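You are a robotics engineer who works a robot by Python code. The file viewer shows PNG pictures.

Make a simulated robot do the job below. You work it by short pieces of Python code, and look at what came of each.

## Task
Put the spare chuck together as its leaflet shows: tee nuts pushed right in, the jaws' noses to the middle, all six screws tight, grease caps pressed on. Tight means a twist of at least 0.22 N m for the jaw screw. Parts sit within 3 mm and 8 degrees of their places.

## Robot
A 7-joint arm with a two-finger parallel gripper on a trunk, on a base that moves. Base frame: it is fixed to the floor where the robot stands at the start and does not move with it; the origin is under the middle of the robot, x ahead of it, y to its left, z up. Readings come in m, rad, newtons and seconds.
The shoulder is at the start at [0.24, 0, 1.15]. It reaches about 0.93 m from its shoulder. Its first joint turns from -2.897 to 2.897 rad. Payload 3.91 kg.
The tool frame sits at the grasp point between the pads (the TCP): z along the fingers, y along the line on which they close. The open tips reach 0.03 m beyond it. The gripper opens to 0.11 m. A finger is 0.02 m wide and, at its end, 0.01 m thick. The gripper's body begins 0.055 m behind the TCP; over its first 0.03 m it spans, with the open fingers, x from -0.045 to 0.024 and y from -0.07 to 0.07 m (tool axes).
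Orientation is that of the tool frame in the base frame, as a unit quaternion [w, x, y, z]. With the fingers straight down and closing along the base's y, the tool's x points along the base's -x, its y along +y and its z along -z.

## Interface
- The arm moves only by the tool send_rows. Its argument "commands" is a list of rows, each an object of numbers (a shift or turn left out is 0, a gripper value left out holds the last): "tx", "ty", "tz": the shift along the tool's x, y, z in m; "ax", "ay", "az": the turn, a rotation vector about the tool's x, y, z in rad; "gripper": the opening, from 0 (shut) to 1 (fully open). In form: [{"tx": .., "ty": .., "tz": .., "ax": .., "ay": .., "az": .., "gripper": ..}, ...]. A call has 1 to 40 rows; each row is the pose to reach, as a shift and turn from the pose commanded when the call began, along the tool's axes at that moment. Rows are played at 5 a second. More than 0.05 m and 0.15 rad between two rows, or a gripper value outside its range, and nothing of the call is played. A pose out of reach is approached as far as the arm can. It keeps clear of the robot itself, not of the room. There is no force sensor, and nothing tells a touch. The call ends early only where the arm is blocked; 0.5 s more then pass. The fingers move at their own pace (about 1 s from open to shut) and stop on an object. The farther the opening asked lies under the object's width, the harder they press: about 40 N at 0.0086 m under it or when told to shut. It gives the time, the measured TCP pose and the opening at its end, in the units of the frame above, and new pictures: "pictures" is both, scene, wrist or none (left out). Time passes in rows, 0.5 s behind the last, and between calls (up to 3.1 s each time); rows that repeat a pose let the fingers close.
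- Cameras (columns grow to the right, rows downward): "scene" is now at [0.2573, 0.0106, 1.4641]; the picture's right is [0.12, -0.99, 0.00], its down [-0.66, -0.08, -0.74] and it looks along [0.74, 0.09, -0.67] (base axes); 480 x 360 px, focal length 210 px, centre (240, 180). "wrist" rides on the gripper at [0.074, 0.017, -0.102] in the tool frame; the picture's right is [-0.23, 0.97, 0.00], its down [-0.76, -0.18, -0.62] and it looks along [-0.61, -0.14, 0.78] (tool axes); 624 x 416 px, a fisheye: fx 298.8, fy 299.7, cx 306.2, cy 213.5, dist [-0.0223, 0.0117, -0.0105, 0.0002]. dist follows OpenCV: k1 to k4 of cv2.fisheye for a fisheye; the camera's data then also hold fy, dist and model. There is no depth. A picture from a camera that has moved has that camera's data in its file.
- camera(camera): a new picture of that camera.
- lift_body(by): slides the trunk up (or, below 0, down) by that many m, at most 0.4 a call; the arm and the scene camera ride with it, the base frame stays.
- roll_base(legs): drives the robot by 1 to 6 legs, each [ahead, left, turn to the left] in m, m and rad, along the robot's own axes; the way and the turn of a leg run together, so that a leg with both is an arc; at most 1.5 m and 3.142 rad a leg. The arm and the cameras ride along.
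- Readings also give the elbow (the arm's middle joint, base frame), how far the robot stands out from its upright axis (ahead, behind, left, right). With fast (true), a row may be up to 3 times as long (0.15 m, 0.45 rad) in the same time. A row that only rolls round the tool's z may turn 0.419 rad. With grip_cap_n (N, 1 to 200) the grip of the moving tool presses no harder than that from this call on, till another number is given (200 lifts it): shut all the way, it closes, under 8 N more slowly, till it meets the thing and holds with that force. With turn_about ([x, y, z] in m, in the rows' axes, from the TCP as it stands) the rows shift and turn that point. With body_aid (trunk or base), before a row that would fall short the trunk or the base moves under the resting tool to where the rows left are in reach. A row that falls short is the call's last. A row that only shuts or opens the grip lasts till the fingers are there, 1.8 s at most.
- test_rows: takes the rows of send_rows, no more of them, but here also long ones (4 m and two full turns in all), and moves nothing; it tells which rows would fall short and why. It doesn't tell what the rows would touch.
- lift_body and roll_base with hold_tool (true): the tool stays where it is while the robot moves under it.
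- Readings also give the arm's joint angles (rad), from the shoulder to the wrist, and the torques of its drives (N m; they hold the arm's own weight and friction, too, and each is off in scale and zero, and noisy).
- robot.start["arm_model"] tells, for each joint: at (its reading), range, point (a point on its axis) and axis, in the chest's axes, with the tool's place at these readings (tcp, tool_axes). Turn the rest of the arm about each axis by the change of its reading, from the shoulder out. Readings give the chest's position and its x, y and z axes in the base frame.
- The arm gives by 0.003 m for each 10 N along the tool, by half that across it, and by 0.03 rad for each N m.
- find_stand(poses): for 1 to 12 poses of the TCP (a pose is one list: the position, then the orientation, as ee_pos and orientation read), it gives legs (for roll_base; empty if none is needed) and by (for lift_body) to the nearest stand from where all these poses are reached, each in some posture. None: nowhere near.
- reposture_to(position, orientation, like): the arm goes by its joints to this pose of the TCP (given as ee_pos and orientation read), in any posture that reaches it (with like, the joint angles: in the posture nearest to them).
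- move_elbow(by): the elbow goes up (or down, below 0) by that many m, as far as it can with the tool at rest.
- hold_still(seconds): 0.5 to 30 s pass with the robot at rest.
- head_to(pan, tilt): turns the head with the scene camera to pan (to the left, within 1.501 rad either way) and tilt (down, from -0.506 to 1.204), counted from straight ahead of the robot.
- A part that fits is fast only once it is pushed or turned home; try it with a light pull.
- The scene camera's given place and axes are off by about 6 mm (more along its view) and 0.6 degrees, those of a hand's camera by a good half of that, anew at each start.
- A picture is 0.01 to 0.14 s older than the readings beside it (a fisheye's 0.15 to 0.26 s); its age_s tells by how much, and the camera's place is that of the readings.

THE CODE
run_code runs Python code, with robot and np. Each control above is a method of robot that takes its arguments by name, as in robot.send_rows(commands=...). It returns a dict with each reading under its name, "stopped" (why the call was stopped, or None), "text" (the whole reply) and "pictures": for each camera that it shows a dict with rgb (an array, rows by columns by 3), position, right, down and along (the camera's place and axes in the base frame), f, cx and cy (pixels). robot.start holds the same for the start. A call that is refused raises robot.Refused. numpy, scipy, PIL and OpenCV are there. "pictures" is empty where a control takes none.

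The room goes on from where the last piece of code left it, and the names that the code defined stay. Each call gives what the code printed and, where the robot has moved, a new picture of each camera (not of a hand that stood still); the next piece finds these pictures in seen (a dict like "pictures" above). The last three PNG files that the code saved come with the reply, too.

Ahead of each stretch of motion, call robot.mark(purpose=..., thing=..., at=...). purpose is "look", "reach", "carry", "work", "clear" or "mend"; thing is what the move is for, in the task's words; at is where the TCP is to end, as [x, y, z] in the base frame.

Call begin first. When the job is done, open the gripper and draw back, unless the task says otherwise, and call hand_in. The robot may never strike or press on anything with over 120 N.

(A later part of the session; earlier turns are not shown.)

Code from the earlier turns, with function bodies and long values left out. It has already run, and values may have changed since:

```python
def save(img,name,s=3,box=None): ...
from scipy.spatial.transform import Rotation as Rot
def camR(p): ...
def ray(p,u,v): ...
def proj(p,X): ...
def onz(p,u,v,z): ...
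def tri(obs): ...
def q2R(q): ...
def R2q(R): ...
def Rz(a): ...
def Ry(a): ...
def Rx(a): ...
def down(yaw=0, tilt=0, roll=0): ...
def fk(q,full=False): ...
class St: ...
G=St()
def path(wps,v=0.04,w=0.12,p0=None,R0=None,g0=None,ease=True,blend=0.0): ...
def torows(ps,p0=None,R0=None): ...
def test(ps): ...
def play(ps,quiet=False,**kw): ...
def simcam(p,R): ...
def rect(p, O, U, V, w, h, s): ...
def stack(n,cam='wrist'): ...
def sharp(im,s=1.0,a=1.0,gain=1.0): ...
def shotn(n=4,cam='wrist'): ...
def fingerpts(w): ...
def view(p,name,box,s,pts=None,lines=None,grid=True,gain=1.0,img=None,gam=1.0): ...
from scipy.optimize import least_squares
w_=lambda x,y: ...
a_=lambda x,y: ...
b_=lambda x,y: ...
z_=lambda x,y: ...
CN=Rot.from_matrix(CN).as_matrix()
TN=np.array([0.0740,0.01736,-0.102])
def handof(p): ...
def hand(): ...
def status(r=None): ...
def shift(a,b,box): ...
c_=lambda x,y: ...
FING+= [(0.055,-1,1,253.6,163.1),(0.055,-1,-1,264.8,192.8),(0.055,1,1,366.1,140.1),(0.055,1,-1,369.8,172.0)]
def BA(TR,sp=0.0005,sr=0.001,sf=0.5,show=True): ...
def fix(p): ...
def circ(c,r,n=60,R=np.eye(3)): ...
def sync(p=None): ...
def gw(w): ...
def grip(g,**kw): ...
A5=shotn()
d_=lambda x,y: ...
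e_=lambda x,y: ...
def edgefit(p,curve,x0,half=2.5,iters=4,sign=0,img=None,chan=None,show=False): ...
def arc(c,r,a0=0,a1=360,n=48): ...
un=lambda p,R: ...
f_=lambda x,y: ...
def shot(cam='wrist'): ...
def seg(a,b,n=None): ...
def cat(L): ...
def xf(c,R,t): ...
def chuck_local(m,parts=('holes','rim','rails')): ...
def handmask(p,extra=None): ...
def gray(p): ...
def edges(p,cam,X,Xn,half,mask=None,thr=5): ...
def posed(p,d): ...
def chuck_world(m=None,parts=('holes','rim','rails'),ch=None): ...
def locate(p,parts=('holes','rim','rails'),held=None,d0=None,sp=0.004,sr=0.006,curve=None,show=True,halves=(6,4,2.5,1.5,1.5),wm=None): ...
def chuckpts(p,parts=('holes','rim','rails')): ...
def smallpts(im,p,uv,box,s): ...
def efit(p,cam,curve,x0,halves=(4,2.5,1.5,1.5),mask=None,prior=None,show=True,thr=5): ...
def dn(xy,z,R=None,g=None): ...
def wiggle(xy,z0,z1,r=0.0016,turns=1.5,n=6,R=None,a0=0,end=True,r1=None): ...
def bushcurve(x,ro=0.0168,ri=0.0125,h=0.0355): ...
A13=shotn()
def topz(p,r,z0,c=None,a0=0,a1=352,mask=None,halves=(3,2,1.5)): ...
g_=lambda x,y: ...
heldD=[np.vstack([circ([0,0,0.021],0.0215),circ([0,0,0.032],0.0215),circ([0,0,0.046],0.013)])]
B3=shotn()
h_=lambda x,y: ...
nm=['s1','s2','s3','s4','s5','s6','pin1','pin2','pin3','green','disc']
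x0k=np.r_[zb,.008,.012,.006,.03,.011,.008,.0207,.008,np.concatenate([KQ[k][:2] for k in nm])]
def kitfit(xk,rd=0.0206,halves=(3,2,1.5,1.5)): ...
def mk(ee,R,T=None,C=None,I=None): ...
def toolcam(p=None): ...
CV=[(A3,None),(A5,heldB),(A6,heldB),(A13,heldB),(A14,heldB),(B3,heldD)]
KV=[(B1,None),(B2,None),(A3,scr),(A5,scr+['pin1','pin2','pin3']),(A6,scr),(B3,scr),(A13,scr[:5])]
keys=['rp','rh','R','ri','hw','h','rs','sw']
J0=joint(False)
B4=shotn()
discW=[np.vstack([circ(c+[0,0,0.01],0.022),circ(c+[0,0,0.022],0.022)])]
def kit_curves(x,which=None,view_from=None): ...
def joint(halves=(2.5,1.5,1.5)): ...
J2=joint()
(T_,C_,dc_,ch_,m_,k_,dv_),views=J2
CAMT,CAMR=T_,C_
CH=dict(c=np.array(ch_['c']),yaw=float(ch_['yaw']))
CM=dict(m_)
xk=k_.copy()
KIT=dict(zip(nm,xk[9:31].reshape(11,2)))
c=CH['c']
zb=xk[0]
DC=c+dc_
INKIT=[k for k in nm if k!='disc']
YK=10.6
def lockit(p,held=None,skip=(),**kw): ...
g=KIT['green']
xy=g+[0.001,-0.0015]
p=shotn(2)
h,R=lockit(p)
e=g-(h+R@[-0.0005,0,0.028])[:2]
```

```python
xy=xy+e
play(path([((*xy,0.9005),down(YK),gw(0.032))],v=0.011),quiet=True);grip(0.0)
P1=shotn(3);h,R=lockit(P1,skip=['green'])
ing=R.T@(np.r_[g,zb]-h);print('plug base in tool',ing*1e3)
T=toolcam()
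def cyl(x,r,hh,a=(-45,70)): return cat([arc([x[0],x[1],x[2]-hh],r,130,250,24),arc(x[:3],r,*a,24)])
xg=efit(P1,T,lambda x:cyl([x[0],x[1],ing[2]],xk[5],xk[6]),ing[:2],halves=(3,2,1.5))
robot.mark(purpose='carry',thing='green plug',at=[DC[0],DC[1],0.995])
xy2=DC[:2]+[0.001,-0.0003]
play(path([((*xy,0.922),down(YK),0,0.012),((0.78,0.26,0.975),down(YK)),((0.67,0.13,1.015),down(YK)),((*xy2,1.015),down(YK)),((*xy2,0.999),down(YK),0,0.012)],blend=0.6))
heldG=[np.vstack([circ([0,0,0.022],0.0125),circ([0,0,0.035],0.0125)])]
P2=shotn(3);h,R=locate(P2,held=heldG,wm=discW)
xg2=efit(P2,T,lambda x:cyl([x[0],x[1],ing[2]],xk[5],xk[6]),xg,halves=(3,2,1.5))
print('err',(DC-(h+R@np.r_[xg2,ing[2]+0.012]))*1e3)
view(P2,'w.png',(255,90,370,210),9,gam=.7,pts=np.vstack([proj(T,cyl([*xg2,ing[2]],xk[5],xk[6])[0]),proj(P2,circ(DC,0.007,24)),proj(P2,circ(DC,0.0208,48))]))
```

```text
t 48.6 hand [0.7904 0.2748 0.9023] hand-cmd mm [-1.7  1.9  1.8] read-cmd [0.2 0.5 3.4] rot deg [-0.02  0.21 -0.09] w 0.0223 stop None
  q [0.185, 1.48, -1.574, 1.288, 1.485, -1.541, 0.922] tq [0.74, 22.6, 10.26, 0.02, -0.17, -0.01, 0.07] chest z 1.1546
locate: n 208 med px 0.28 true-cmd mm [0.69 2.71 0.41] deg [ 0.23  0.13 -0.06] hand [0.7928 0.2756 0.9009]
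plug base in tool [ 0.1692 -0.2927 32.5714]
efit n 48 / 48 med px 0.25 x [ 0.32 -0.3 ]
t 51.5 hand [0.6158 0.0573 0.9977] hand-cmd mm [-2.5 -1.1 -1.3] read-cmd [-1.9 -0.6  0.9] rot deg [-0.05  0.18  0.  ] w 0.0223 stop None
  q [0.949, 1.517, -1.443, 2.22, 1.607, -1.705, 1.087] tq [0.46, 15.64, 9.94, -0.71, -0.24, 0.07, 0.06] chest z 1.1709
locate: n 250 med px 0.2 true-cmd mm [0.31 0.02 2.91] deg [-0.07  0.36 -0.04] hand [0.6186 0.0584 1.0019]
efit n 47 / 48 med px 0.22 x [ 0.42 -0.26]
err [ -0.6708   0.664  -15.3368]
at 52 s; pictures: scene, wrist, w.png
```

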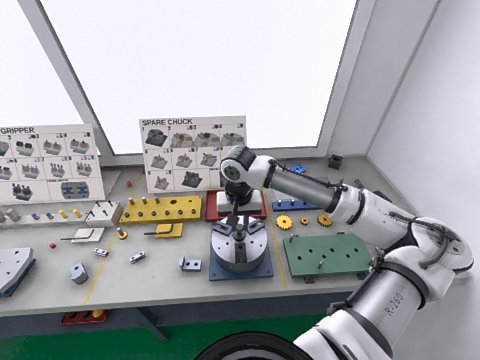

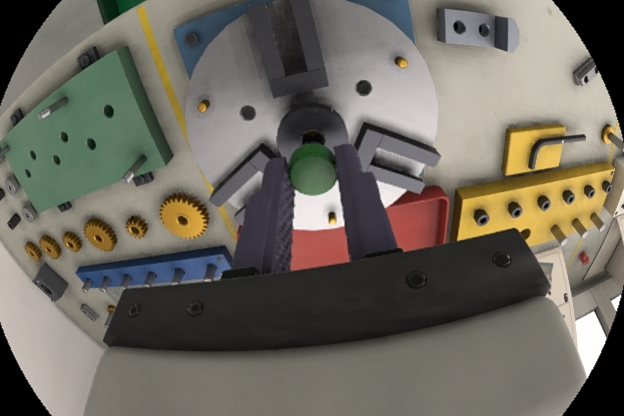

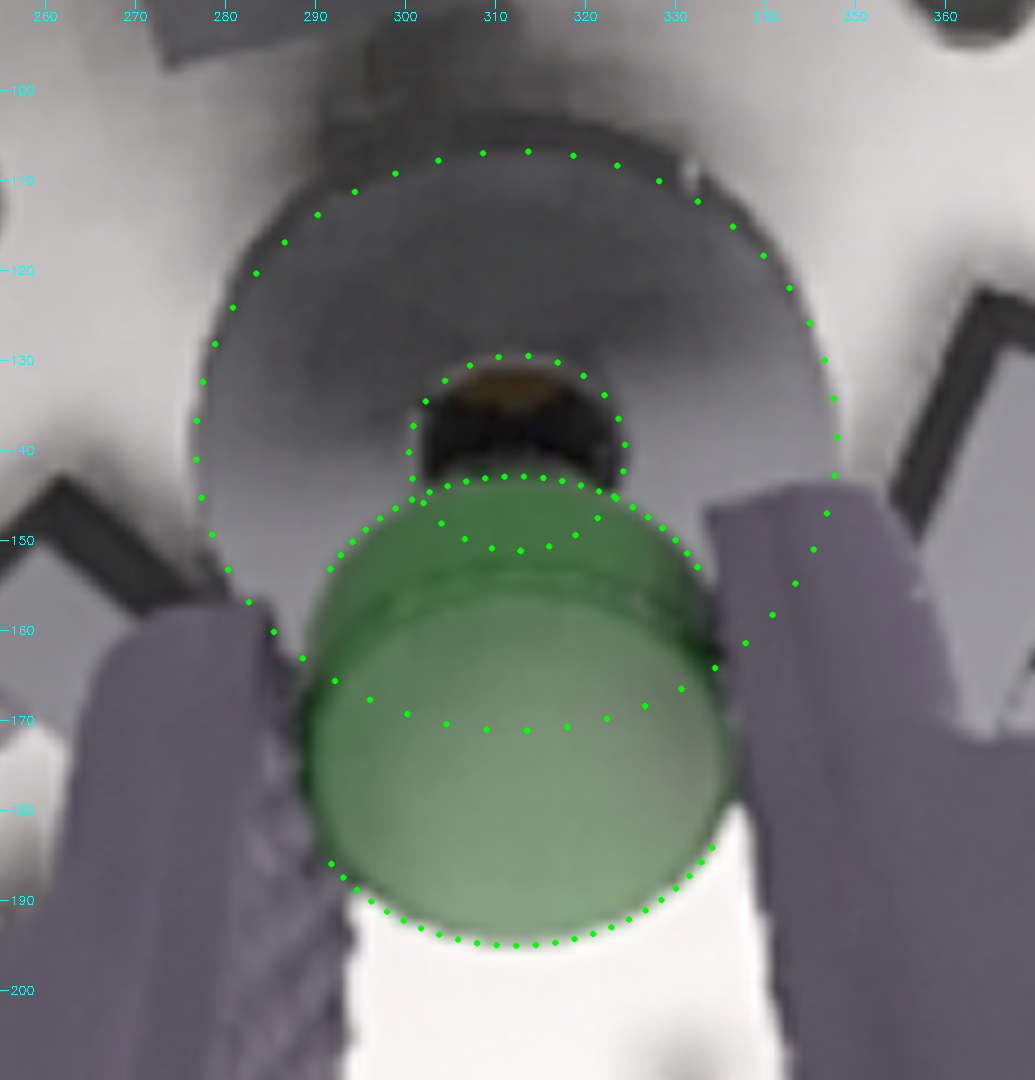

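```python
x=efit(P2,P2,lambda x:cat([arc(DC+[x[0],x[1],0],0.0208,90,280),arc(DC+[x[0],x[1],0],x[2],100,280,24)]),[0,0,0.0065],halves=(2,1.5))
DC2=DC+[x[0],x[1],0]
def servo(tgt,tip,zs,held=None,wm=None,gain=0.85,stop=0.004,first=None,loc=None,n=2,R=None):
    """step the hand down through the commanded heights zs, keeping the tool point tip over tgt"""
    p=first;loc=loc or (lambda p:locate(p,held=held,wm=wm,show=False));xy=G.p[:2].copy()
    for z in zs:
        h,Rh=p['true'];e=tgt[:2]-(h+Rh@tip)[:2];xy=xy+gain*e;z0=G.p[2];k=max(2,int(np.ceil(abs(z-z0)/0.005)))
        r=play([dn(xy,z0+(z-z0)*(i+1)/k,R) for i in range(k)],quiet=True)
        p=shotn(n);h,Rh=loc(p);t=h+Rh@tip
        print('cmd z',round(z,4),'lag mm',round((h[2]-z)*1e3,1),'tip-target mm',np.round((t-tgt)*1e3,2),'tilt',np.round(np.degrees(Rh[:2,2]),2),'tq',r['joint torques'][:4])
        if h[2]-z>stop or r['stopped']: print('contact');break
    return p
tipG=np.r_[xg2,ing[2]+0.012]
p=servo(DC2,tipG,[0.991,0.986,0.982,0.976,0.971],heldG,discW,first=P2,stop=0.0045)
view(p,'w.png',(255,90,370,210),9,gam=.7,pts=np.vstack([proj(T,cyl([*xg2,ing[2]],xk[5],xk[6])[0]),proj(p,circ(DC2,0.0208,48))]))
```

```text
efit n 72 / 72 med px 0.29 x [-0.02 -0.09  6.16]
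cmd z 0.991 lag mm 2.2 tip-target mm [0.49 0.5  6.59] tilt [-0.29 -0.13] tq [0.93, 14.92, 9.57, -0.3]
cmd z 0.986 lag mm 1.5 tip-target mm [-0.78  0.13  0.9 ] tilt [-0.31  0.02] tq [0.98, 15.35, 9.9, -0.46]
cmd z 0.982 lag mm 0.7 tip-target mm [ 0.26 -0.32 -3.91] tilt [-0.3   0.01] tq [0.38, 15.68, 9.86, -0.17]
cmd z 0.976 lag mm 2.4 tip-target mm [ 0.28 -0.09 -8.19] tilt [-0.3  0. ] tq [1.11, 14.79, 8.89, -0.16]
cmd z 0.971 lag mm 5.6 tip-target mm [ 0.25 -0.85 -9.97] tilt [-0.18  0.06] tq [0.47, 11.92, 4.15, -0.46]
contact
at 56 s; pictures: scene, wrist, w.png
```

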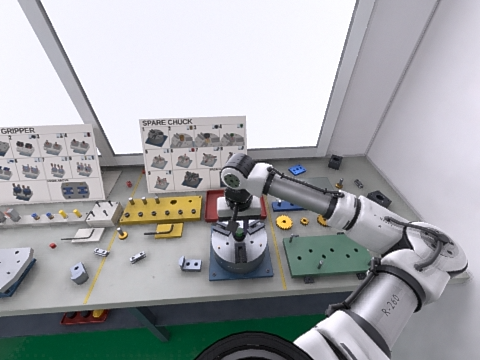

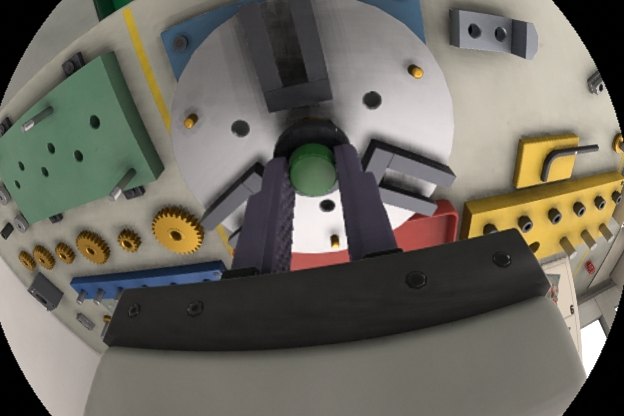

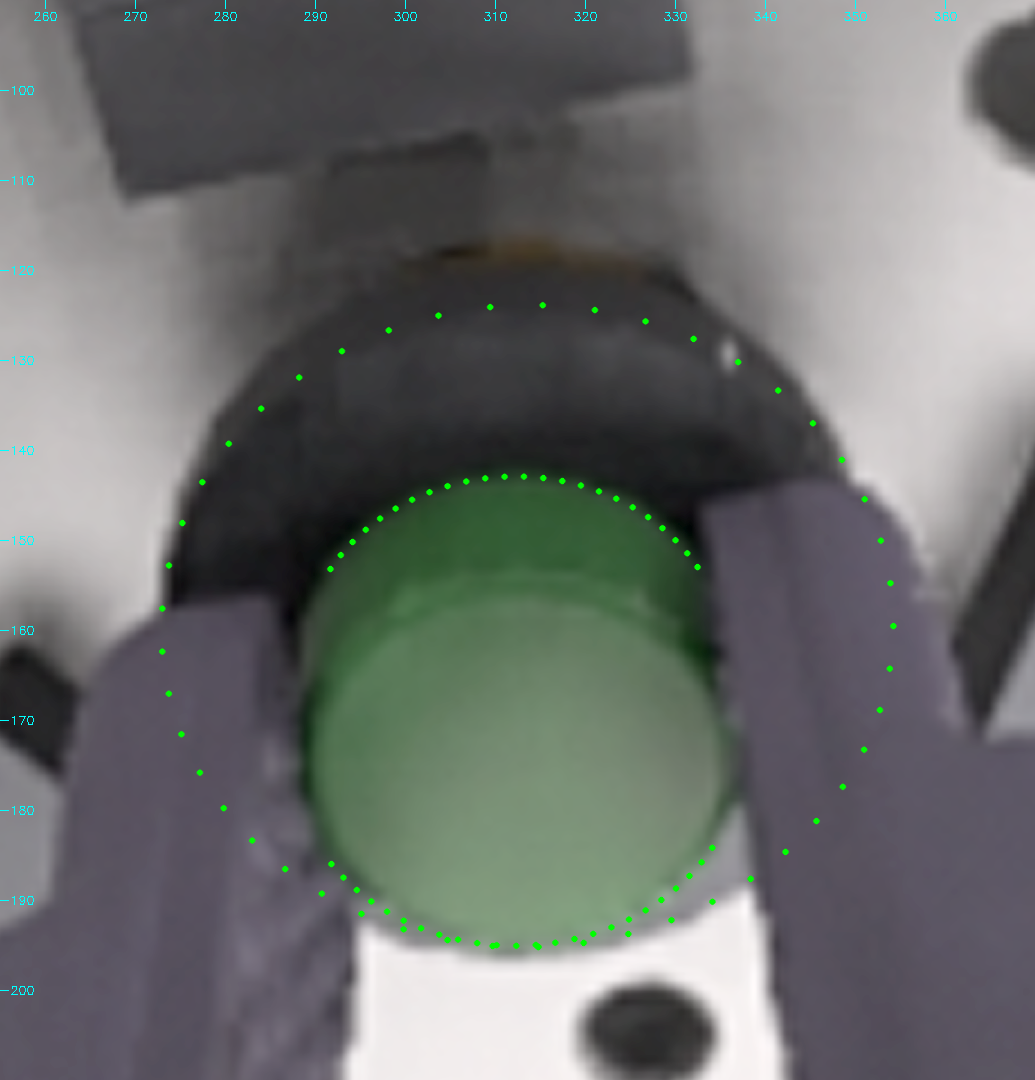

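```python
robot.mark(purpose='work',thing='green plug',at=[*G.p[:2],0.974])
xy=G.p[:2]+[0,0.0004]
play([dn(xy,0.968),dn(xy,0.965)])
p=shotn(3);h,R=locate(p,held=heldG,wm=discW)
xg3=efit(p,T,lambda x:cyl([xg2[0],x[0],x[1]],xk[5],xk[6]),[xg2[1],ing[2]],halves=(3,2,1.5))
print('head base above disc top mm',((h+R@np.r_[xg2[0],xg3])-DC2)*1e3)
efit(p,p,lambda x:cat([arc(DC2+[0,x[0],x[1]],0.0208,100,280),arc(DC2+[0,x[0],x[1]],0.0208,-15,35,12)]),[0,0],halves=(2,1.5),mask=handmask(p))
view(p,'w.png',(255,90,370,210),9,gam=.6)
```

```text
t 56.5 hand [0.6169 0.0589 0.9773] hand-cmd mm [-0.6 -0.2 12.3] read-cmd [-0.2 -0.2 12.8] rot deg [-0.12 -0.27 -0.01] w 0.0227 stop None
  q [0.949, 1.485, -1.492, 2.224, 1.545, -1.686, 1.086] tq [-1.78, 8.93, 0.28, 1.02, 0.56, 0.88, 0.09] chest z 1.1704
locate: n 246 med px 0.22 true-cmd mm [ 0.36 -0.88 11.59] deg [-0.13 -0.03 -0.07] hand [0.6179 0.0582 0.9766]
efit n 43 / 48 med px 0.31 x [-0.27 32.89]
head base above disc top mm [ 0.2404 -0.8092  1.6933]
efit n 36 / 60 med px 0.28 x [-0.23  1.2 ]
at 57 s; pictures: scene, wrist, w.png
```

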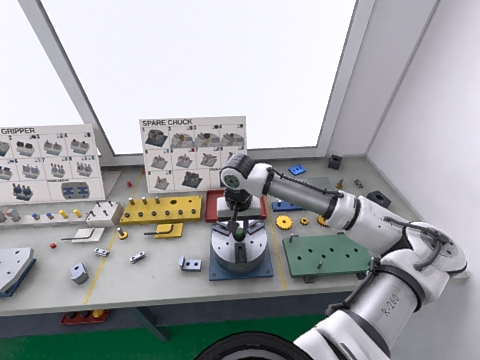

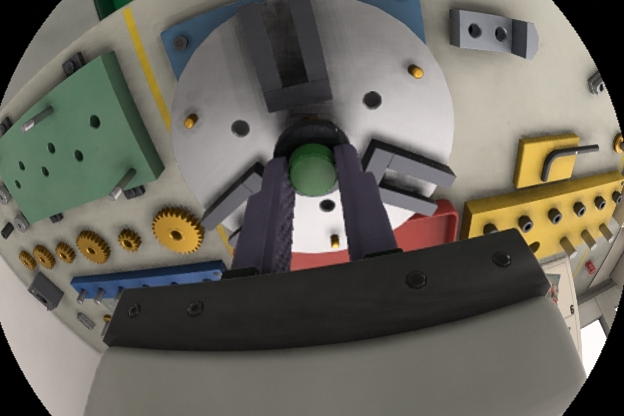

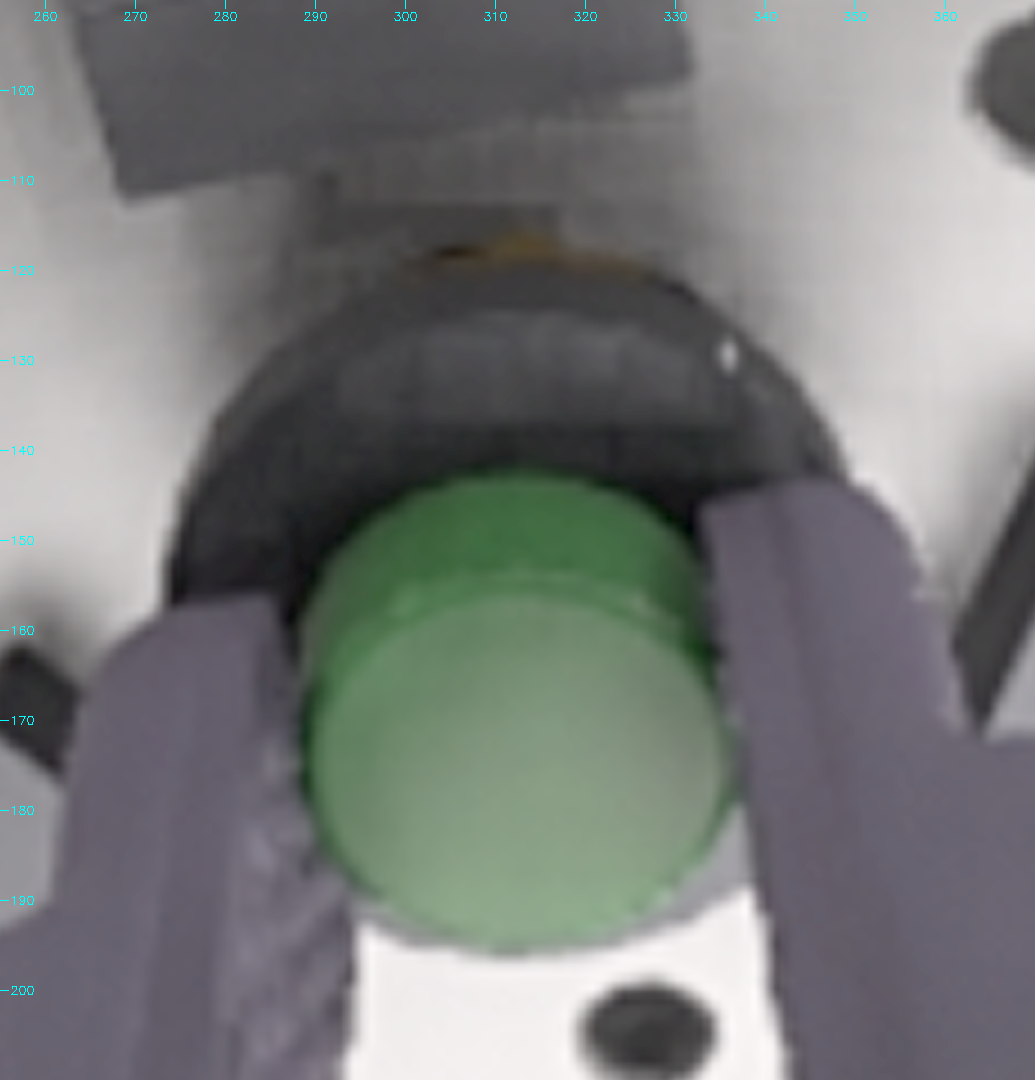

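```python
play([dn(xy,0.976)],quiet=True);grip(gw(0.030))
p=shotn(3);h,R=locate(p,held=heldG,wm=discW)
plugfit=lambda p:efit(p,p,lambda x:cat([arc(DC2+[0,x[0],x[1]+xk[6]],xk[5],-60,80,24),arc(DC2+[0,x[0],x[1]],xk[5],130,250,24)]),[0,0.001],halves=(3,2,1.5))
plugfit(p)
robot.mark(purpose='work',thing='green plug',at=[*xy,0.985])
play([dn(xy,0.990,g=gw(0.028)),dn(xy,0.993,g=gw(0.012)),dn(xy,0.993,g=gw(0.004)),dn(xy,0.990,g=gw(0.004)),dn(xy,0.986,g=gw(0.004)),dn(xy,0.982),dn(xy,0.978),dn(xy,0.975)][:5],quiet=True)
play([dn(xy,0.982),dn(xy,0.978),dn(xy,0.975)])
p=shotn(3);h,R=locate(p,held=heldG,wm=discW);print('hand over disc top',(h[2]-DC2[2])*1e3)
view(p,'w.png',(255,90,370,210),9,gam=.6)
```

```text
t 57.8 hand [0.614  0.0593 0.9775] hand-cmd mm [-3.5  0.3  1.5] read-cmd [-2.2  0.4  2.3] rot deg [ 0.03 -0.16 -0.05] w 0.0296 stop None
  q [0.953, 1.484, -1.489, 2.232, 1.55, -1.688, 1.093] tq [0.14, 15.07, 9.75, -0.31, -0.1, -0.06, 0.03] chest z 1.1695
locate: n 220 med px 0.2 true-cmd mm [-2.04 -0.38  0.62] deg [-0.02 -0.09 -0.09] hand [0.6154 0.0587 0.9766]
efit n 46 / 48 med px 0.22 x [ 0.13 -0.03]
t 60.3 hand [0.6157 0.06   0.9887] hand-cmd mm [-1.8  0.9 13.7] read-cmd [-1.7  0.7 13.9] rot deg [ 0.   -0.22 -0.07] w 0.0032 stop None
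  q [0.946, 1.501, -1.471, 2.224, 1.573, -1.691, 1.091] tq [-0.18, 9.38, -0.06, -1.23, -0.7, 0.32, 0.05] chest z 1.1715
locate: n 287 med px 0.2 true-cmd mm [-1.01  0.46 12.14] deg [-0.02 -0.07 -0.08] hand [0.6165 0.0595 0.9871]
hand over disc top 45.12727147470774
at 60 s; pictures: scene, wrist, w.png
```

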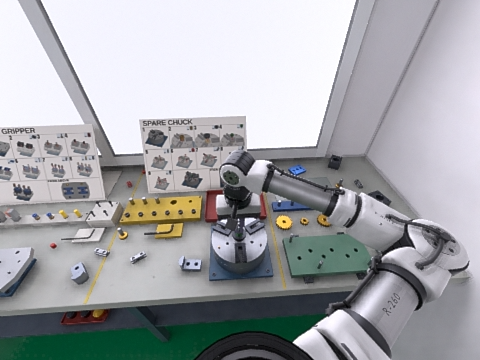

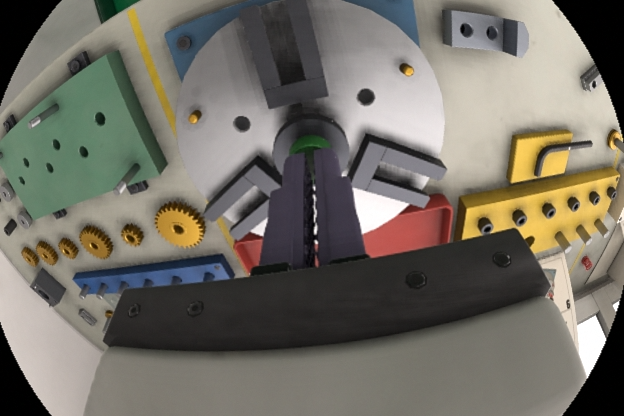

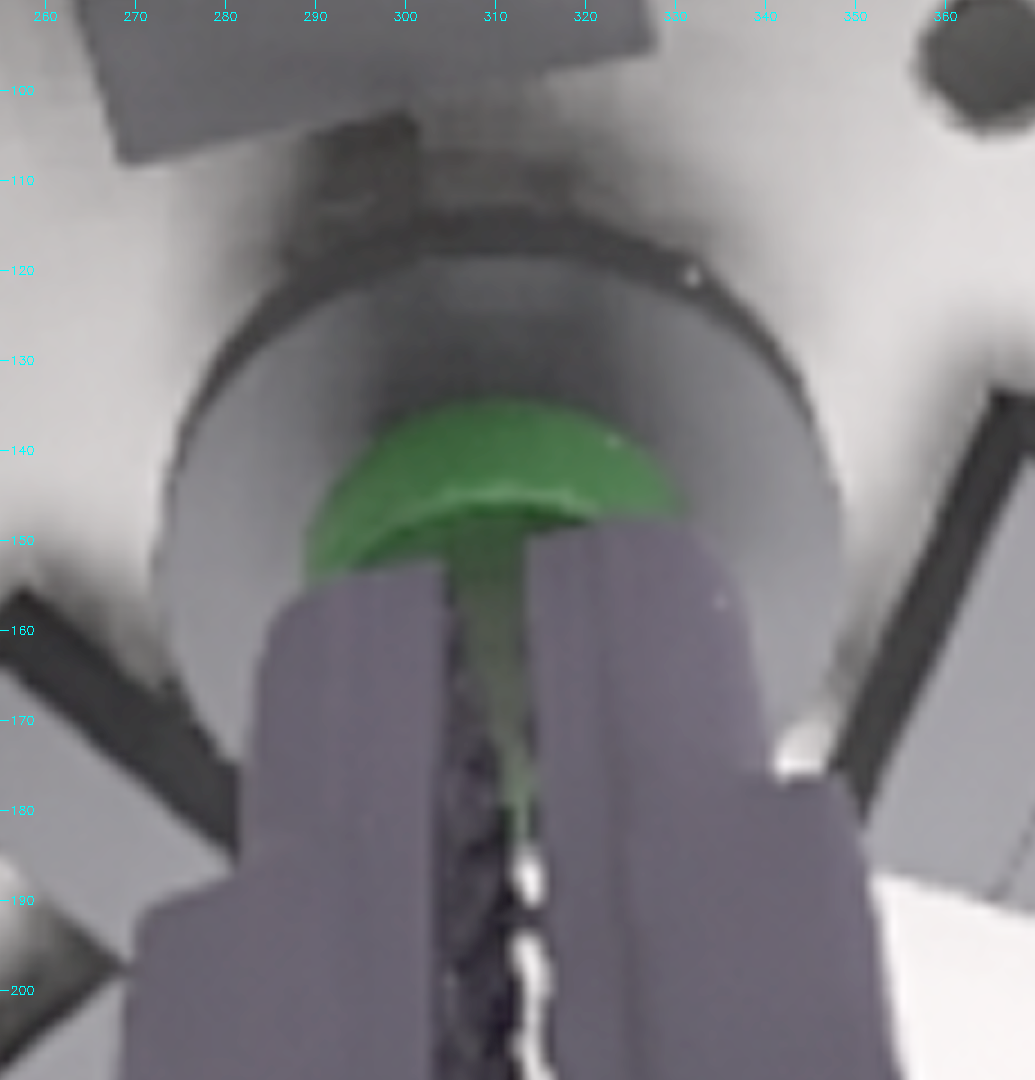

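```python
TIP=0.0333
INKIT=[k for k in INKIT if k!='green']
plugW=[np.vstack([circ(c+[0,0,0.01],0.022),circ(c+[0,0,0.021],0.022),circ(c+[0,0,0.032],0.0125)])]
def pick_kit(name,thing,ztip,wopen,pre,yaw=YK,above=0.024,off=(0.0,-0.0024)):
    g=KIT[name];zg=zb+ztip+TIP;R0=down(yaw)
    robot.mark(purpose='reach',thing=thing,at=[*g,zg])
    xy=g+off
    play(path(pre+[((*xy,zg+above+0.025),R0,gw(wopen)),((*xy,zg+above),R0,gw(wopen),0.02)],blend=0.7),quiet=True)
    p=shotn(2);h,R=lockit(p);e=g-(h+R@[0,0,0.028])[:2];xy=xy+e
    play(path([((*xy,zg-0.001),R0,gw(wopen))],v=0.012),quiet=True);grip(0.0)
    p=shotn(3);h,R=lockit(p,skip=[name]);INKIT.remove(name)
    ing=R.T@(np.r_[g,zb]-h);print('base in tool',ing*1e3)
    return p,ing,xy
def chw(r,a,z=0): return CH['c']+Rz(CH['yaw']+a)@np.array([r,0,z])
P1,ing,xy=pick_kit('pin1','steel pin',0.0145,0.026,[((c[0]+.002,c[1]+.004,1.015),down(YK),gw(0.01)),((0.72,0.30,1.005),down(YK),gw(0.026))])
def pinfit(p,x0,z): return efit(p,T,lambda x:cat([arc([x[0],x[1],z-xk[4]],xk[3],120,260,24),arc([x[0],x[1],z-xk[4]],xk[3],-50,70,24),arc([x[2],x[3],z],xk[3],-45,70,24)]),x0,halves=(2.5,2,1.5))
xp=pinfit(P1,[*ing[:2],*ing[:2]],ing[2])
H=chw(CM['rp'],0);xy2=H[:2]+[0.0005,-0.0003];zs=H[2]+ing[2]
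robot.mark(purpose='carry',thing='steel pin',at=[*H[:2],zs])
play(path([((*xy,G.p[2]+0.022),down(YK),0,0.012),((0.765,0.38,0.985),down(YK)),((0.70,0.16,1.02),down(YK)),((*xy2,1.02),down(YK)),((*xy2,zs+0.026),down(YK),0,0.014)],blend=0.6))
heldP=[np.vstack([circ([0,0,0.017],0.007),circ([0,0,0.062],0.007)])]
P2=shotn(3);h,R=locate(P2,held=heldP,wm=plugW)
xp=pinfit(P2,xp,ing[2])
view(P2,'w.png',(270,100,360,205),10,gam=.8,pts=np.vstack([proj(T,circ([*xp[2:],ing[2]],xk[3],20)),proj(P2,circ(H,0.005,16))]))
```

```text
locate: n 301 med px 0.21 true-cmd mm [-0.11  2.76 -0.09] deg [-0.2   0.08 -0.24] hand [0.7695 0.3983 0.94  ]
t 65.4 hand [0.7688 0.3958 0.9156] hand-cmd mm [-1.   0.5  0.5] read-cmd [-2.1  0.6  2.2] rot deg [-0.05  0.   -0.12] w 0.0124 stop None
  q [-0.129, 1.475, -1.55, 1.025, 1.478, -1.539, 0.972] tq [0.59, 24.66, 9.09, 0.31, -0.16, 0.01, 0.02] chest z 1.1695
locate: n 268 med px 0.2 true-cmd mm [-0.21  2.77 -0.53] deg [-0.14 -0.01 -0.22] hand [0.7696 0.398  0.9146]
base in tool [-0.0437 -0.0061 46.274 ]
efit n 70 / 72 med px 0.2 x [-0.03 -0.29 -0.05 -0.1 ]
t 68.8 hand [0.6601 0.0654 0.9964] hand-cmd mm [-0.4 -0.5  1.5] read-cmd [ 0.2 -0.5  2. ] rot deg [-0.05  0.14 -0.17] w 0.0124 stop None
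  q [0.876, 1.515, -1.449, 2.077, 1.581, -1.705, 1.018] tq [0.96, 16.06, 10.25, -0.18, -0.27, 0.1, 0.03] chest z 1.1695
locate: n 263 med px 0.28 true-cmd mm [ 0.96 -0.7   4.27] deg [ 0.02  0.48 -0.12] hand [0.6614 0.0653 0.9992]
efit n 59 / 72 med px 0.33 x [ 0.21 -0.28  0.01 -0.09]
at 69 s; pictures: scene, wrist, w.png
```

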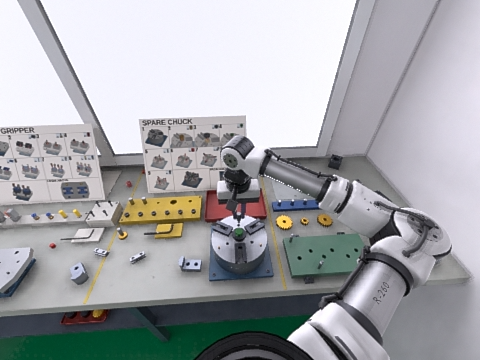

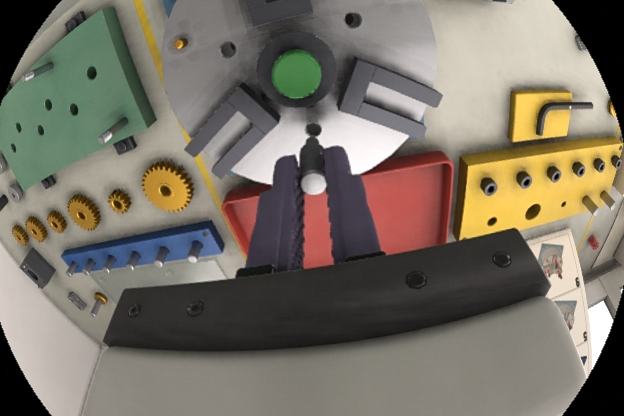

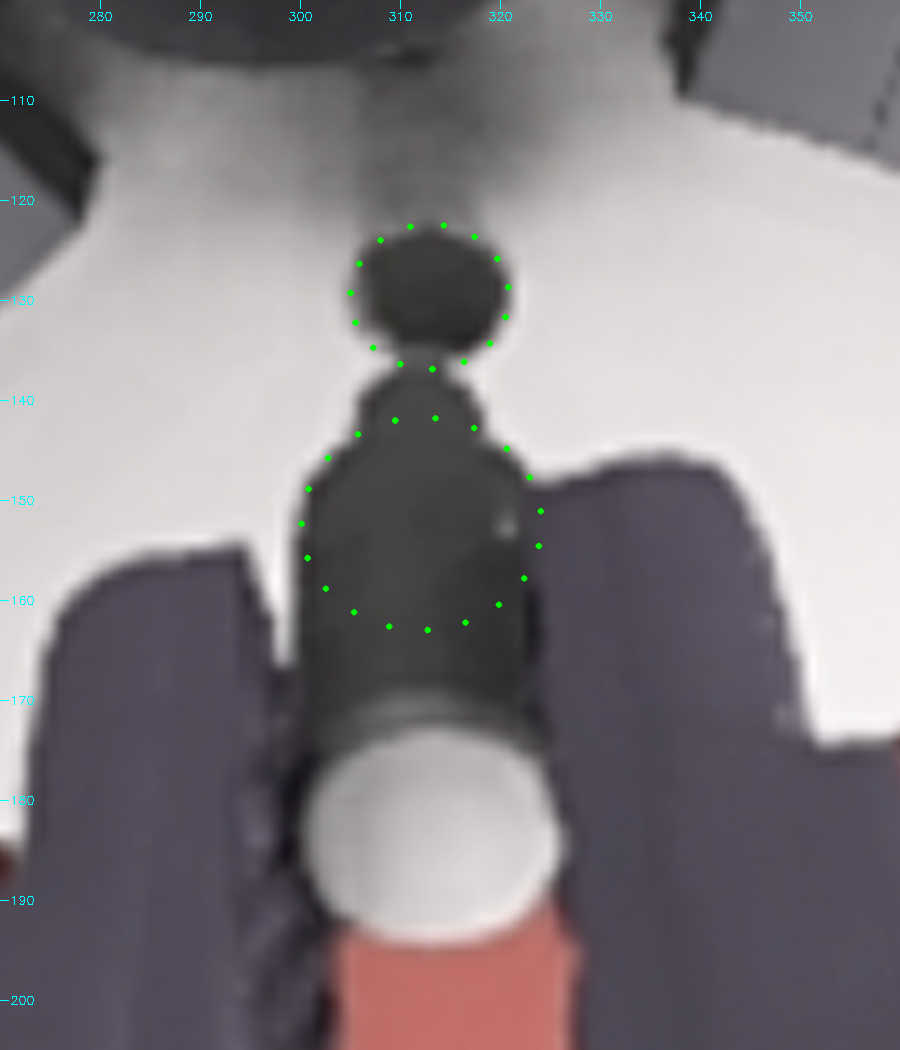

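```python
xs=efit(P2,T,lambda x:arc([xp[2],xp[3],ing[2]+x[0]],x[1],-80,100,24),[0.012,0.0038],halves=(2,1.5));LS=xs[0]
tip=np.r_[xp[2:],ing[2]+LS]
p=servo(H,tip,[zs+LS+0.004,zs+LS-0.002,zs+LS-0.006,zs-0.001,zs-0.008],heldP,plugW,first=P2,stop=0.0055)
h,R=p['true'];print('shoulder over face',(h+R@np.r_[xp[2:],ing[2]]-H)*1e3);pinfit(p,xp,ing[2])
view(p,'w.png',(270,100,360,205),10,gam=.8,pts=np.vstack([proj(T,circ([*xp[2:],ing[2]],xk[3],20))]))
```

```text
efit n 24 / 24 med px 0.15 x [12.59  3.78]
cmd z 0.9855 lag mm 0.6 tip-target mm [0.05 0.26 4.56] tilt [-0.37 -0.03] tq [0.9, 16.35, 10.51, -0.22]
cmd z 0.9795 lag mm 1.9 tip-target mm [-0.56  0.04 -0.08] tilt [-0.39 -0.04] tq [0.56, 16.83, 10.72, -1.06]
cmd z 0.9755 lag mm 0.7 tip-target mm [-0.53 -0.11 -5.31] tilt [-0.53 -0.01] tq [0.27, 16.22, 10.61, -0.9]
cmd z 0.9679 lag mm 4.7 tip-target mm [-0.49 -0.01 -8.88] tilt [-0.56 -0.06] tq [0.93, 14.8, 8.09, -0.86]
cmd z 0.9609 lag mm 9.5 tip-target mm [ -0.49  -0.05 -11.13] tilt [-0.35 -0.08] tq [0.04, 11.64, 3.58, -2.21]
contact
shoulder over face [-0.4165 -0.0286  1.4548]
efit n 54 / 72 med px 0.25 x [ 0.39 -0.17 -0.09  0.43]
at 72 s; pictures: scene, wrist, w.png
```

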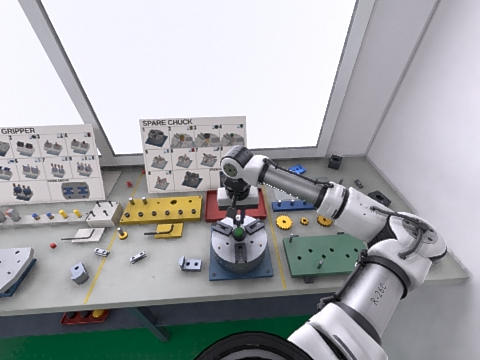

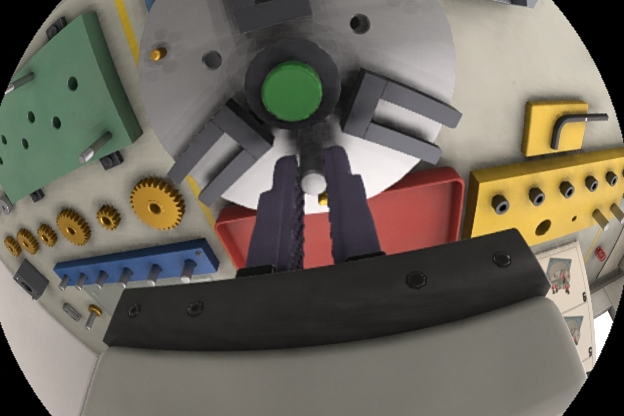

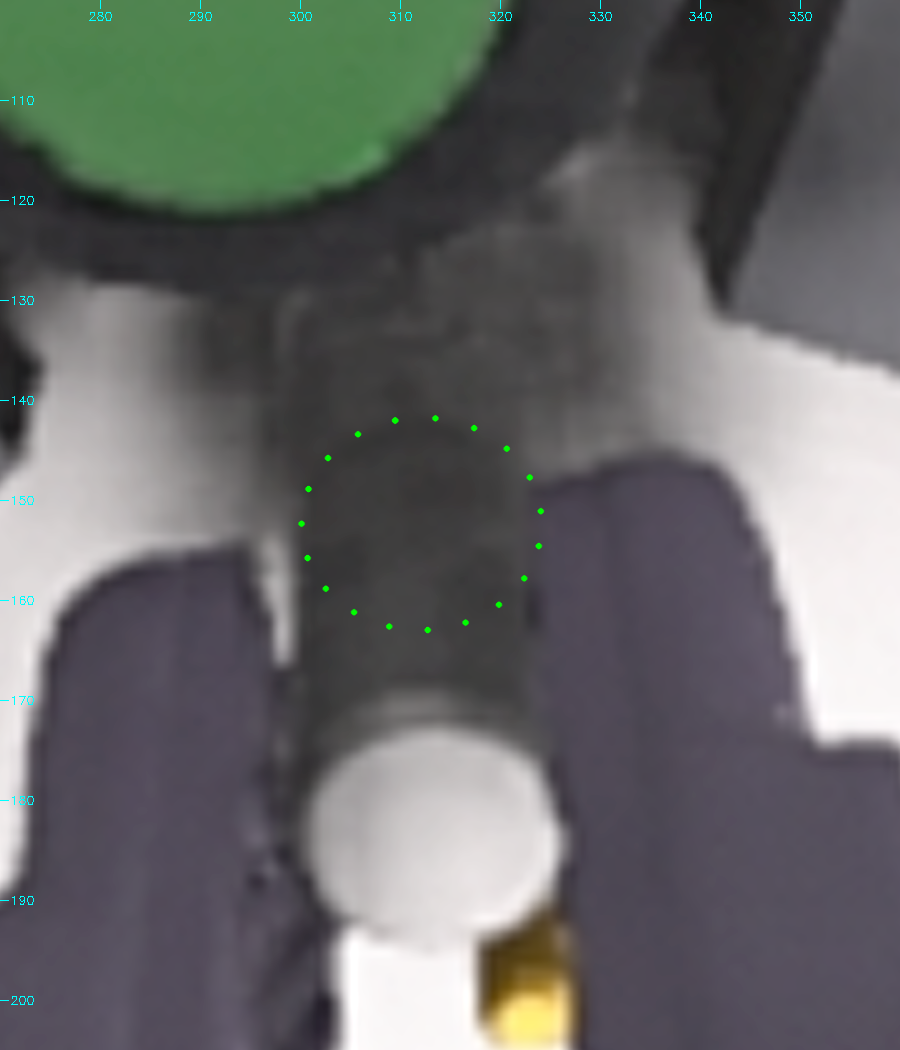

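```python
robot.mark(purpose='work',thing='steel pin',at=[*H[:2],zs])
xy=G.p[:2].copy()
play([dn(xy,zs-0.011),dn(xy,zs-0.013)])
p=shotn(3);h,R=locate(p,held=heldP,wm=plugW);print('shoulder over face',(h+R@np.r_[xp[2:],ing[2]]-H)*1e3)
efit(p,T,lambda x:cat([arc([xp[0],x[0],x[1]-xk[4]],xk[3],120,260,24)]),[xp[1],ing[2]],halves=(2.5,2,1.5))
efit(P2,T,lambda x:cat([arc([xp[0],x[0],x[1]-xk[4]],xk[3],120,260,24)]),[xp[1],ing[2]],halves=(2.5,2,1.5))
```

```text
t 72.9 hand [0.6583 0.0681 0.9695] hand-cmd mm [-2.6  1.4 13.6] read-cmd [-3.  -0.1 14.8] rot deg [ 0.14 -0.3  -0.16] w 0.0125 stop None
  q [0.88, 1.484, -1.51, 2.082, 1.522, -1.665, 1.016] tq [0.49, 9.38, -0.04, -1.24, -0.75, 0.55, 0.05] chest z 1.1706
locate: n 246 med px 0.2 true-cmd mm [-1.17 -0.39 13.98] deg [ 0.08  0.05 -0.09] hand [0.6598 0.0663 0.9699]
shoulder over face [-0.2246  0.0386  0.9814]
efit n 24 / 24 med px 0.25 x [-0.31 44.65]
efit n 24 / 24 med px 0.22 x [-0.09 45.32]
at 73 s; pictures: scene, wrist
```

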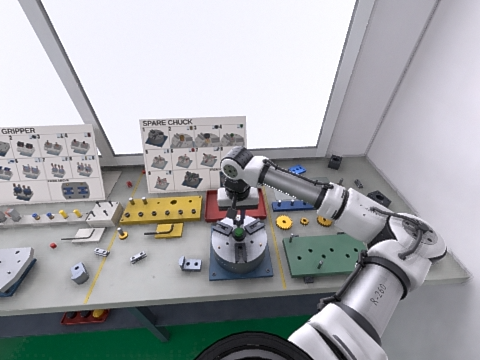

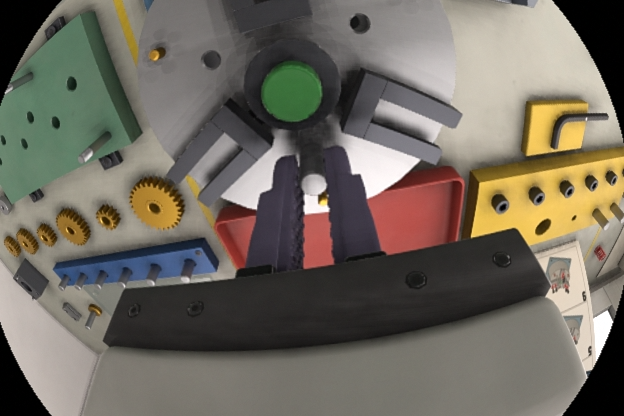

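```python
def release(w,z,thing,up=0.03):
    robot.mark(purpose='clear',thing=thing,at=[*G.p[:2],z+up])
    play([dn(G.p[:2],z)],quiet=True);grip(gw(w),quiet=True)
pinsW=[]
def do_pin(name,ang,yaw):
    global pinsW
    pre=[((*G.p[:2],1.0),G.R,None,0.02),((G.p[0]+.01,G.p[1]+.03,1.015),None),((0.72,0.33,1.005),down(YK),gw(0.026))]
    P1,ing,xy=pick_kit(name,'steel pin',0.0155,0.026,pre)
    xp=pinfit(P1,[*ing[:2],*ing[:2]],ing[2])
    H=chw(CM['rp'],ang);xy2=H[:2]+[0.0003,-0.0002];zs=H[2]+ing[2]+0.0015
    robot.mark(purpose='carry',thing='steel pin',at=[*H[:2],zs])
    play(path([((*xy,G.p[2]+0.022),down(YK),0,0.012),((xy[0]-.008,xy[1]-.015,0.985),down(YK)),((H[0]+.03,H[1]+.09,1.025),down(yaw)),((*xy2,1.025),down(yaw)),((*xy2,zs+0.023),down(yaw),0,0.014)],blend=0.6),quiet=True)
    P2=shotn(3);h,R=locate(P2,held=heldP,wm=plugW+pinsW)
    xp=pinfit(P2,xp,ing[2]);base=CAMT+1.008*(np.r_[xp[2:],ing[2]]-CAMT);tip=base+[0,0,LS]
    p=servo(H,tip,[zs+LS+0.003,zs+LS-0.004,zs+0.002],heldP,plugW+pinsW,first=P2,stop=0.0045)
    h,R=p['true'];sh=(h+R@base-H)[2]
    if sh<0.008:
        robot.mark(purpose='work',thing='steel pin',at=[*H[:2],zs]);xy=G.p[:2].copy()
        play([dn(xy,zs-0.003),dn(xy,zs-0.008),dn(xy,zs-0.012)])
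        p=shotn(3);h,R=locate(p,held=heldP,wm=plugW+pinsW)
    print('shoulder over face',(h+R@base-H)*1e3)
    view(p,'w.png',(270,100,360,205),10,gam=.8,pts=np.vstack([proj(T,circ(base,xk[3],20))]))
    pinsW.append(np.vstack([circ(H,0.007),circ(H+[0,0,0.031],0.007)]))
    return zs,sh
pinsW.append(np.vstack([circ(H,0.007),circ(H+[0,0,0.031],0.007)]))
release(0.019,zs+0.0005,'steel pin')
zs,sh=do_pin('pin2',120,YK-30)
```

```text
locate: n 267 med px 0.23 true-cmd mm [ 1.9   3.36 -1.64] deg [-0.19  0.17 -0.23] hand [0.7628 0.4464 0.9395]
t 79.7 hand [0.7602 0.4443 0.9176] hand-cmd mm [1.2 2.1 1.5] read-cmd [0.3 1.7 2.7] rot deg [ 0.    0.29 -0.15] w 0.0125 stop None
  q [-0.278, 1.473, -1.52, 0.855, 1.468, -1.546, 0.951] tq [0.41, 25.68, 8.06, 0.3, -0.17, -0.03, 0.04] chest z 1.1693
locate: n 234 med px 0.21 true-cmd mm [ 0.93  3.21 -0.01] deg [-0.16  0.15 -0.26] hand [0.76   0.4454 0.9161]
base in tool [-1.0306  0.0099 47.7852]
efit n 69 / 72 med px 0.19 x [-0.86 -0.17 -0.95 -0.13]
locate: n 163 med px 0.19 true-cmd mm [-1.98  2.03  0.78] deg [0.24 0.42 0.  ] hand [0.589  0.0927 0.9957]
efit n 66 / 72 med px 0.26 x [-0.95  0.22 -0.8  -0.05]
cmd z 0.9875 lag mm 2.2 tip-target mm [0.8  0.77 5.5 ] tilt [-0.47  0.26] tq [-0.23, 14.58, 9.4, -0.96]
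cmd z 0.9805 lag mm 0.3 tip-target mm [ 0.11 -0.01 -3.43] tilt [-0.6   0.25] tq [1.82, 15.0, 9.65, -1.54]
cmd z 0.9739 lag mm 1.9 tip-target mm [-0.01 -0.18 -8.33] tilt [-0.34  0.24] tq [2.03, 15.46, 9.49, -1.43]
t 86.5 hand [0.5896 0.091  0.9736] hand-cmd mm [-1.3  2.3 13.7] read-cmd [-2.3  1.9 13.7] rot deg [ 0.12 -0.28  0.05] w 0.0125 stop None
  q [0.892, 1.536, -1.532, 2.29, 1.569, -1.62, 1.737] tq [1.33, 10.71, 0.7, -1.35, -1.11, -0.09, 0.1] chest z 1.1701
locate: n 169 med px 0.2 true-cmd mm [-1.32  2.33 11.83] deg [0.19 0.03 0.13] hand [0.5896 0.0911 0.9718]
shoulder over face [ 0.174  -0.2199  0.1532]
at 87 s; pictures: scene, wrist, w.png
```

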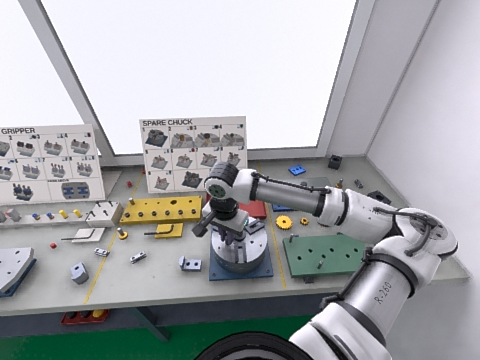

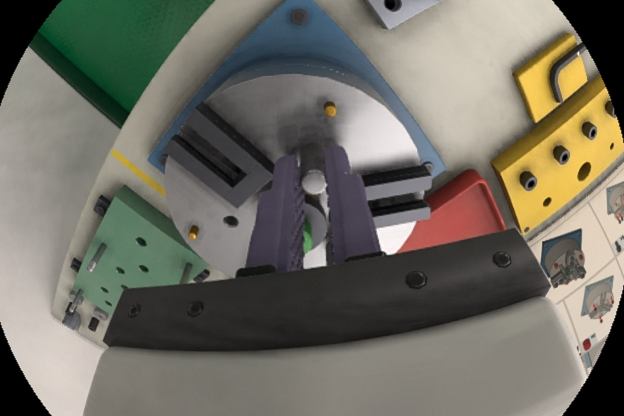

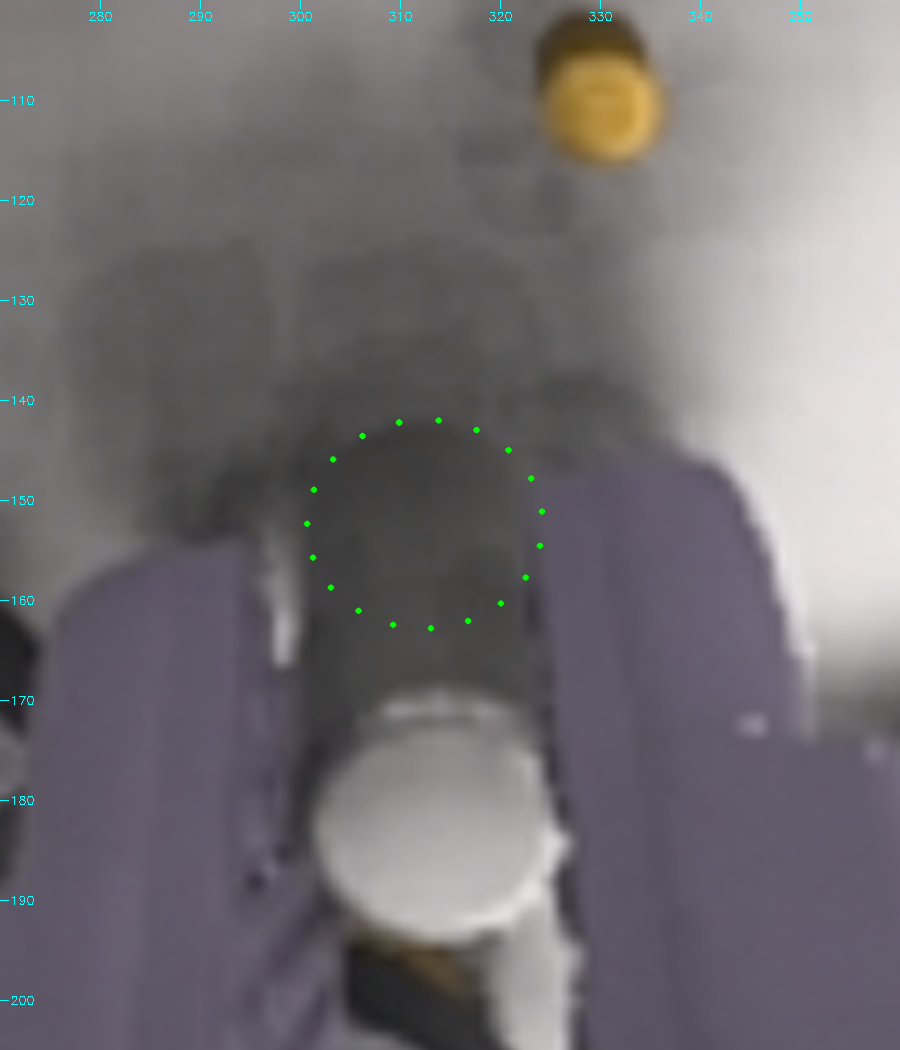

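```python
r=robot.test_rows(commands=torows([(np.array([0.72,0.33,1.005]),down(YK),None),(np.r_[KIT['pin3'],0.965],down(YK),None),(np.r_[KIT['pin3'],0.915],down(YK),None)]));print(r['text'])
if 'every row' in r['text']:
    release(0.019,zs+0.0005,'steel pin')
    zs,sh=do_pin('pin3',240,YK+30)
```

```text
every row is in reach
locate: n 237 med px 0.21 true-cmd mm [1.47 2.39 1.5 ] deg [-0.25 -0.03 -0.32] hand [0.7536 0.4929 0.9426]
t 93.2 hand [0.7505 0.4907 0.9182] hand-cmd mm [-0.1  0.1  2.1] read-cmd [-0.1 -0.1  3.2] rot deg [-0.12 -0.16  0.19] w 0.0125 stop None
  q [-0.471, 1.489, -1.524, 0.592, 1.484, -1.527, 0.874] tq [0.73, 26.82, 6.61, 0.17, -0.18, -0.01, 0.05] chest z 1.1701
locate: n 154 med px 0.32 true-cmd mm [3.02 1.45 8.47] deg [2.08 3.03 0.09] hand [0.7537 0.492  0.9246]
base in tool [-1.1802 -1.4614 56.2706]
efit n 34 / 72 med px 0.19 x [-0.49 -1.93 -4.34 -0.78]
locate: n 196 med px 0.11 true-cmd mm [ 1.75 -2.69  1.91] deg [ 0.13  0.29 -0.2 ] hand [0.6061 0.0156 1.0053]
efit n 30 / 72 med px 0.41 x [-0.75 -1.95 -4.06 -0.75]
cmd z 0.996 lag mm -1.8 tip-target mm [-0.89  0.23  1.41] tilt [-0.11  0.07] tq [0.14, 15.51, 9.69, -1.01]
cmd z 0.989 lag mm 2.9 tip-target mm [ 0.09  0.56 -0.9 ] tilt [-0.2   0.18] tq [0.22, 14.94, 9.48, -0.66]
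cmd z 0.9824 lag mm 4.9 tip-target mm [-0.71  0.46 -5.41] tilt [-0.12  0.18] tq [1.04, 13.32, 6.25, -1.02]
contact
t 100.8 hand [0.601 0.02  0.983] hand-cmd mm [ 0.9  2.1 14.6] read-cmd [-0.1  2.4 15.6] rot deg [ 0.43 -0.31 -0.24] w 0.0125 stop None
  q [1.091, 1.504, -1.475, 2.292, 1.585, -1.679, 0.492] tq [1.98, 9.86, -1.43, 0.06, 0.0, -0.82, 0.06] chest z 1.1663
locate: n 122 med px 0.3 true-cmd mm [-1.44  0.9  16.98] deg [-0.94 -0.43 -1.27] hand [0.5986 0.0188 0.9854]
shoulder over face [-0.8216  1.6678  5.2371]
at 101 s; pictures: scene, wrist, w.png
```

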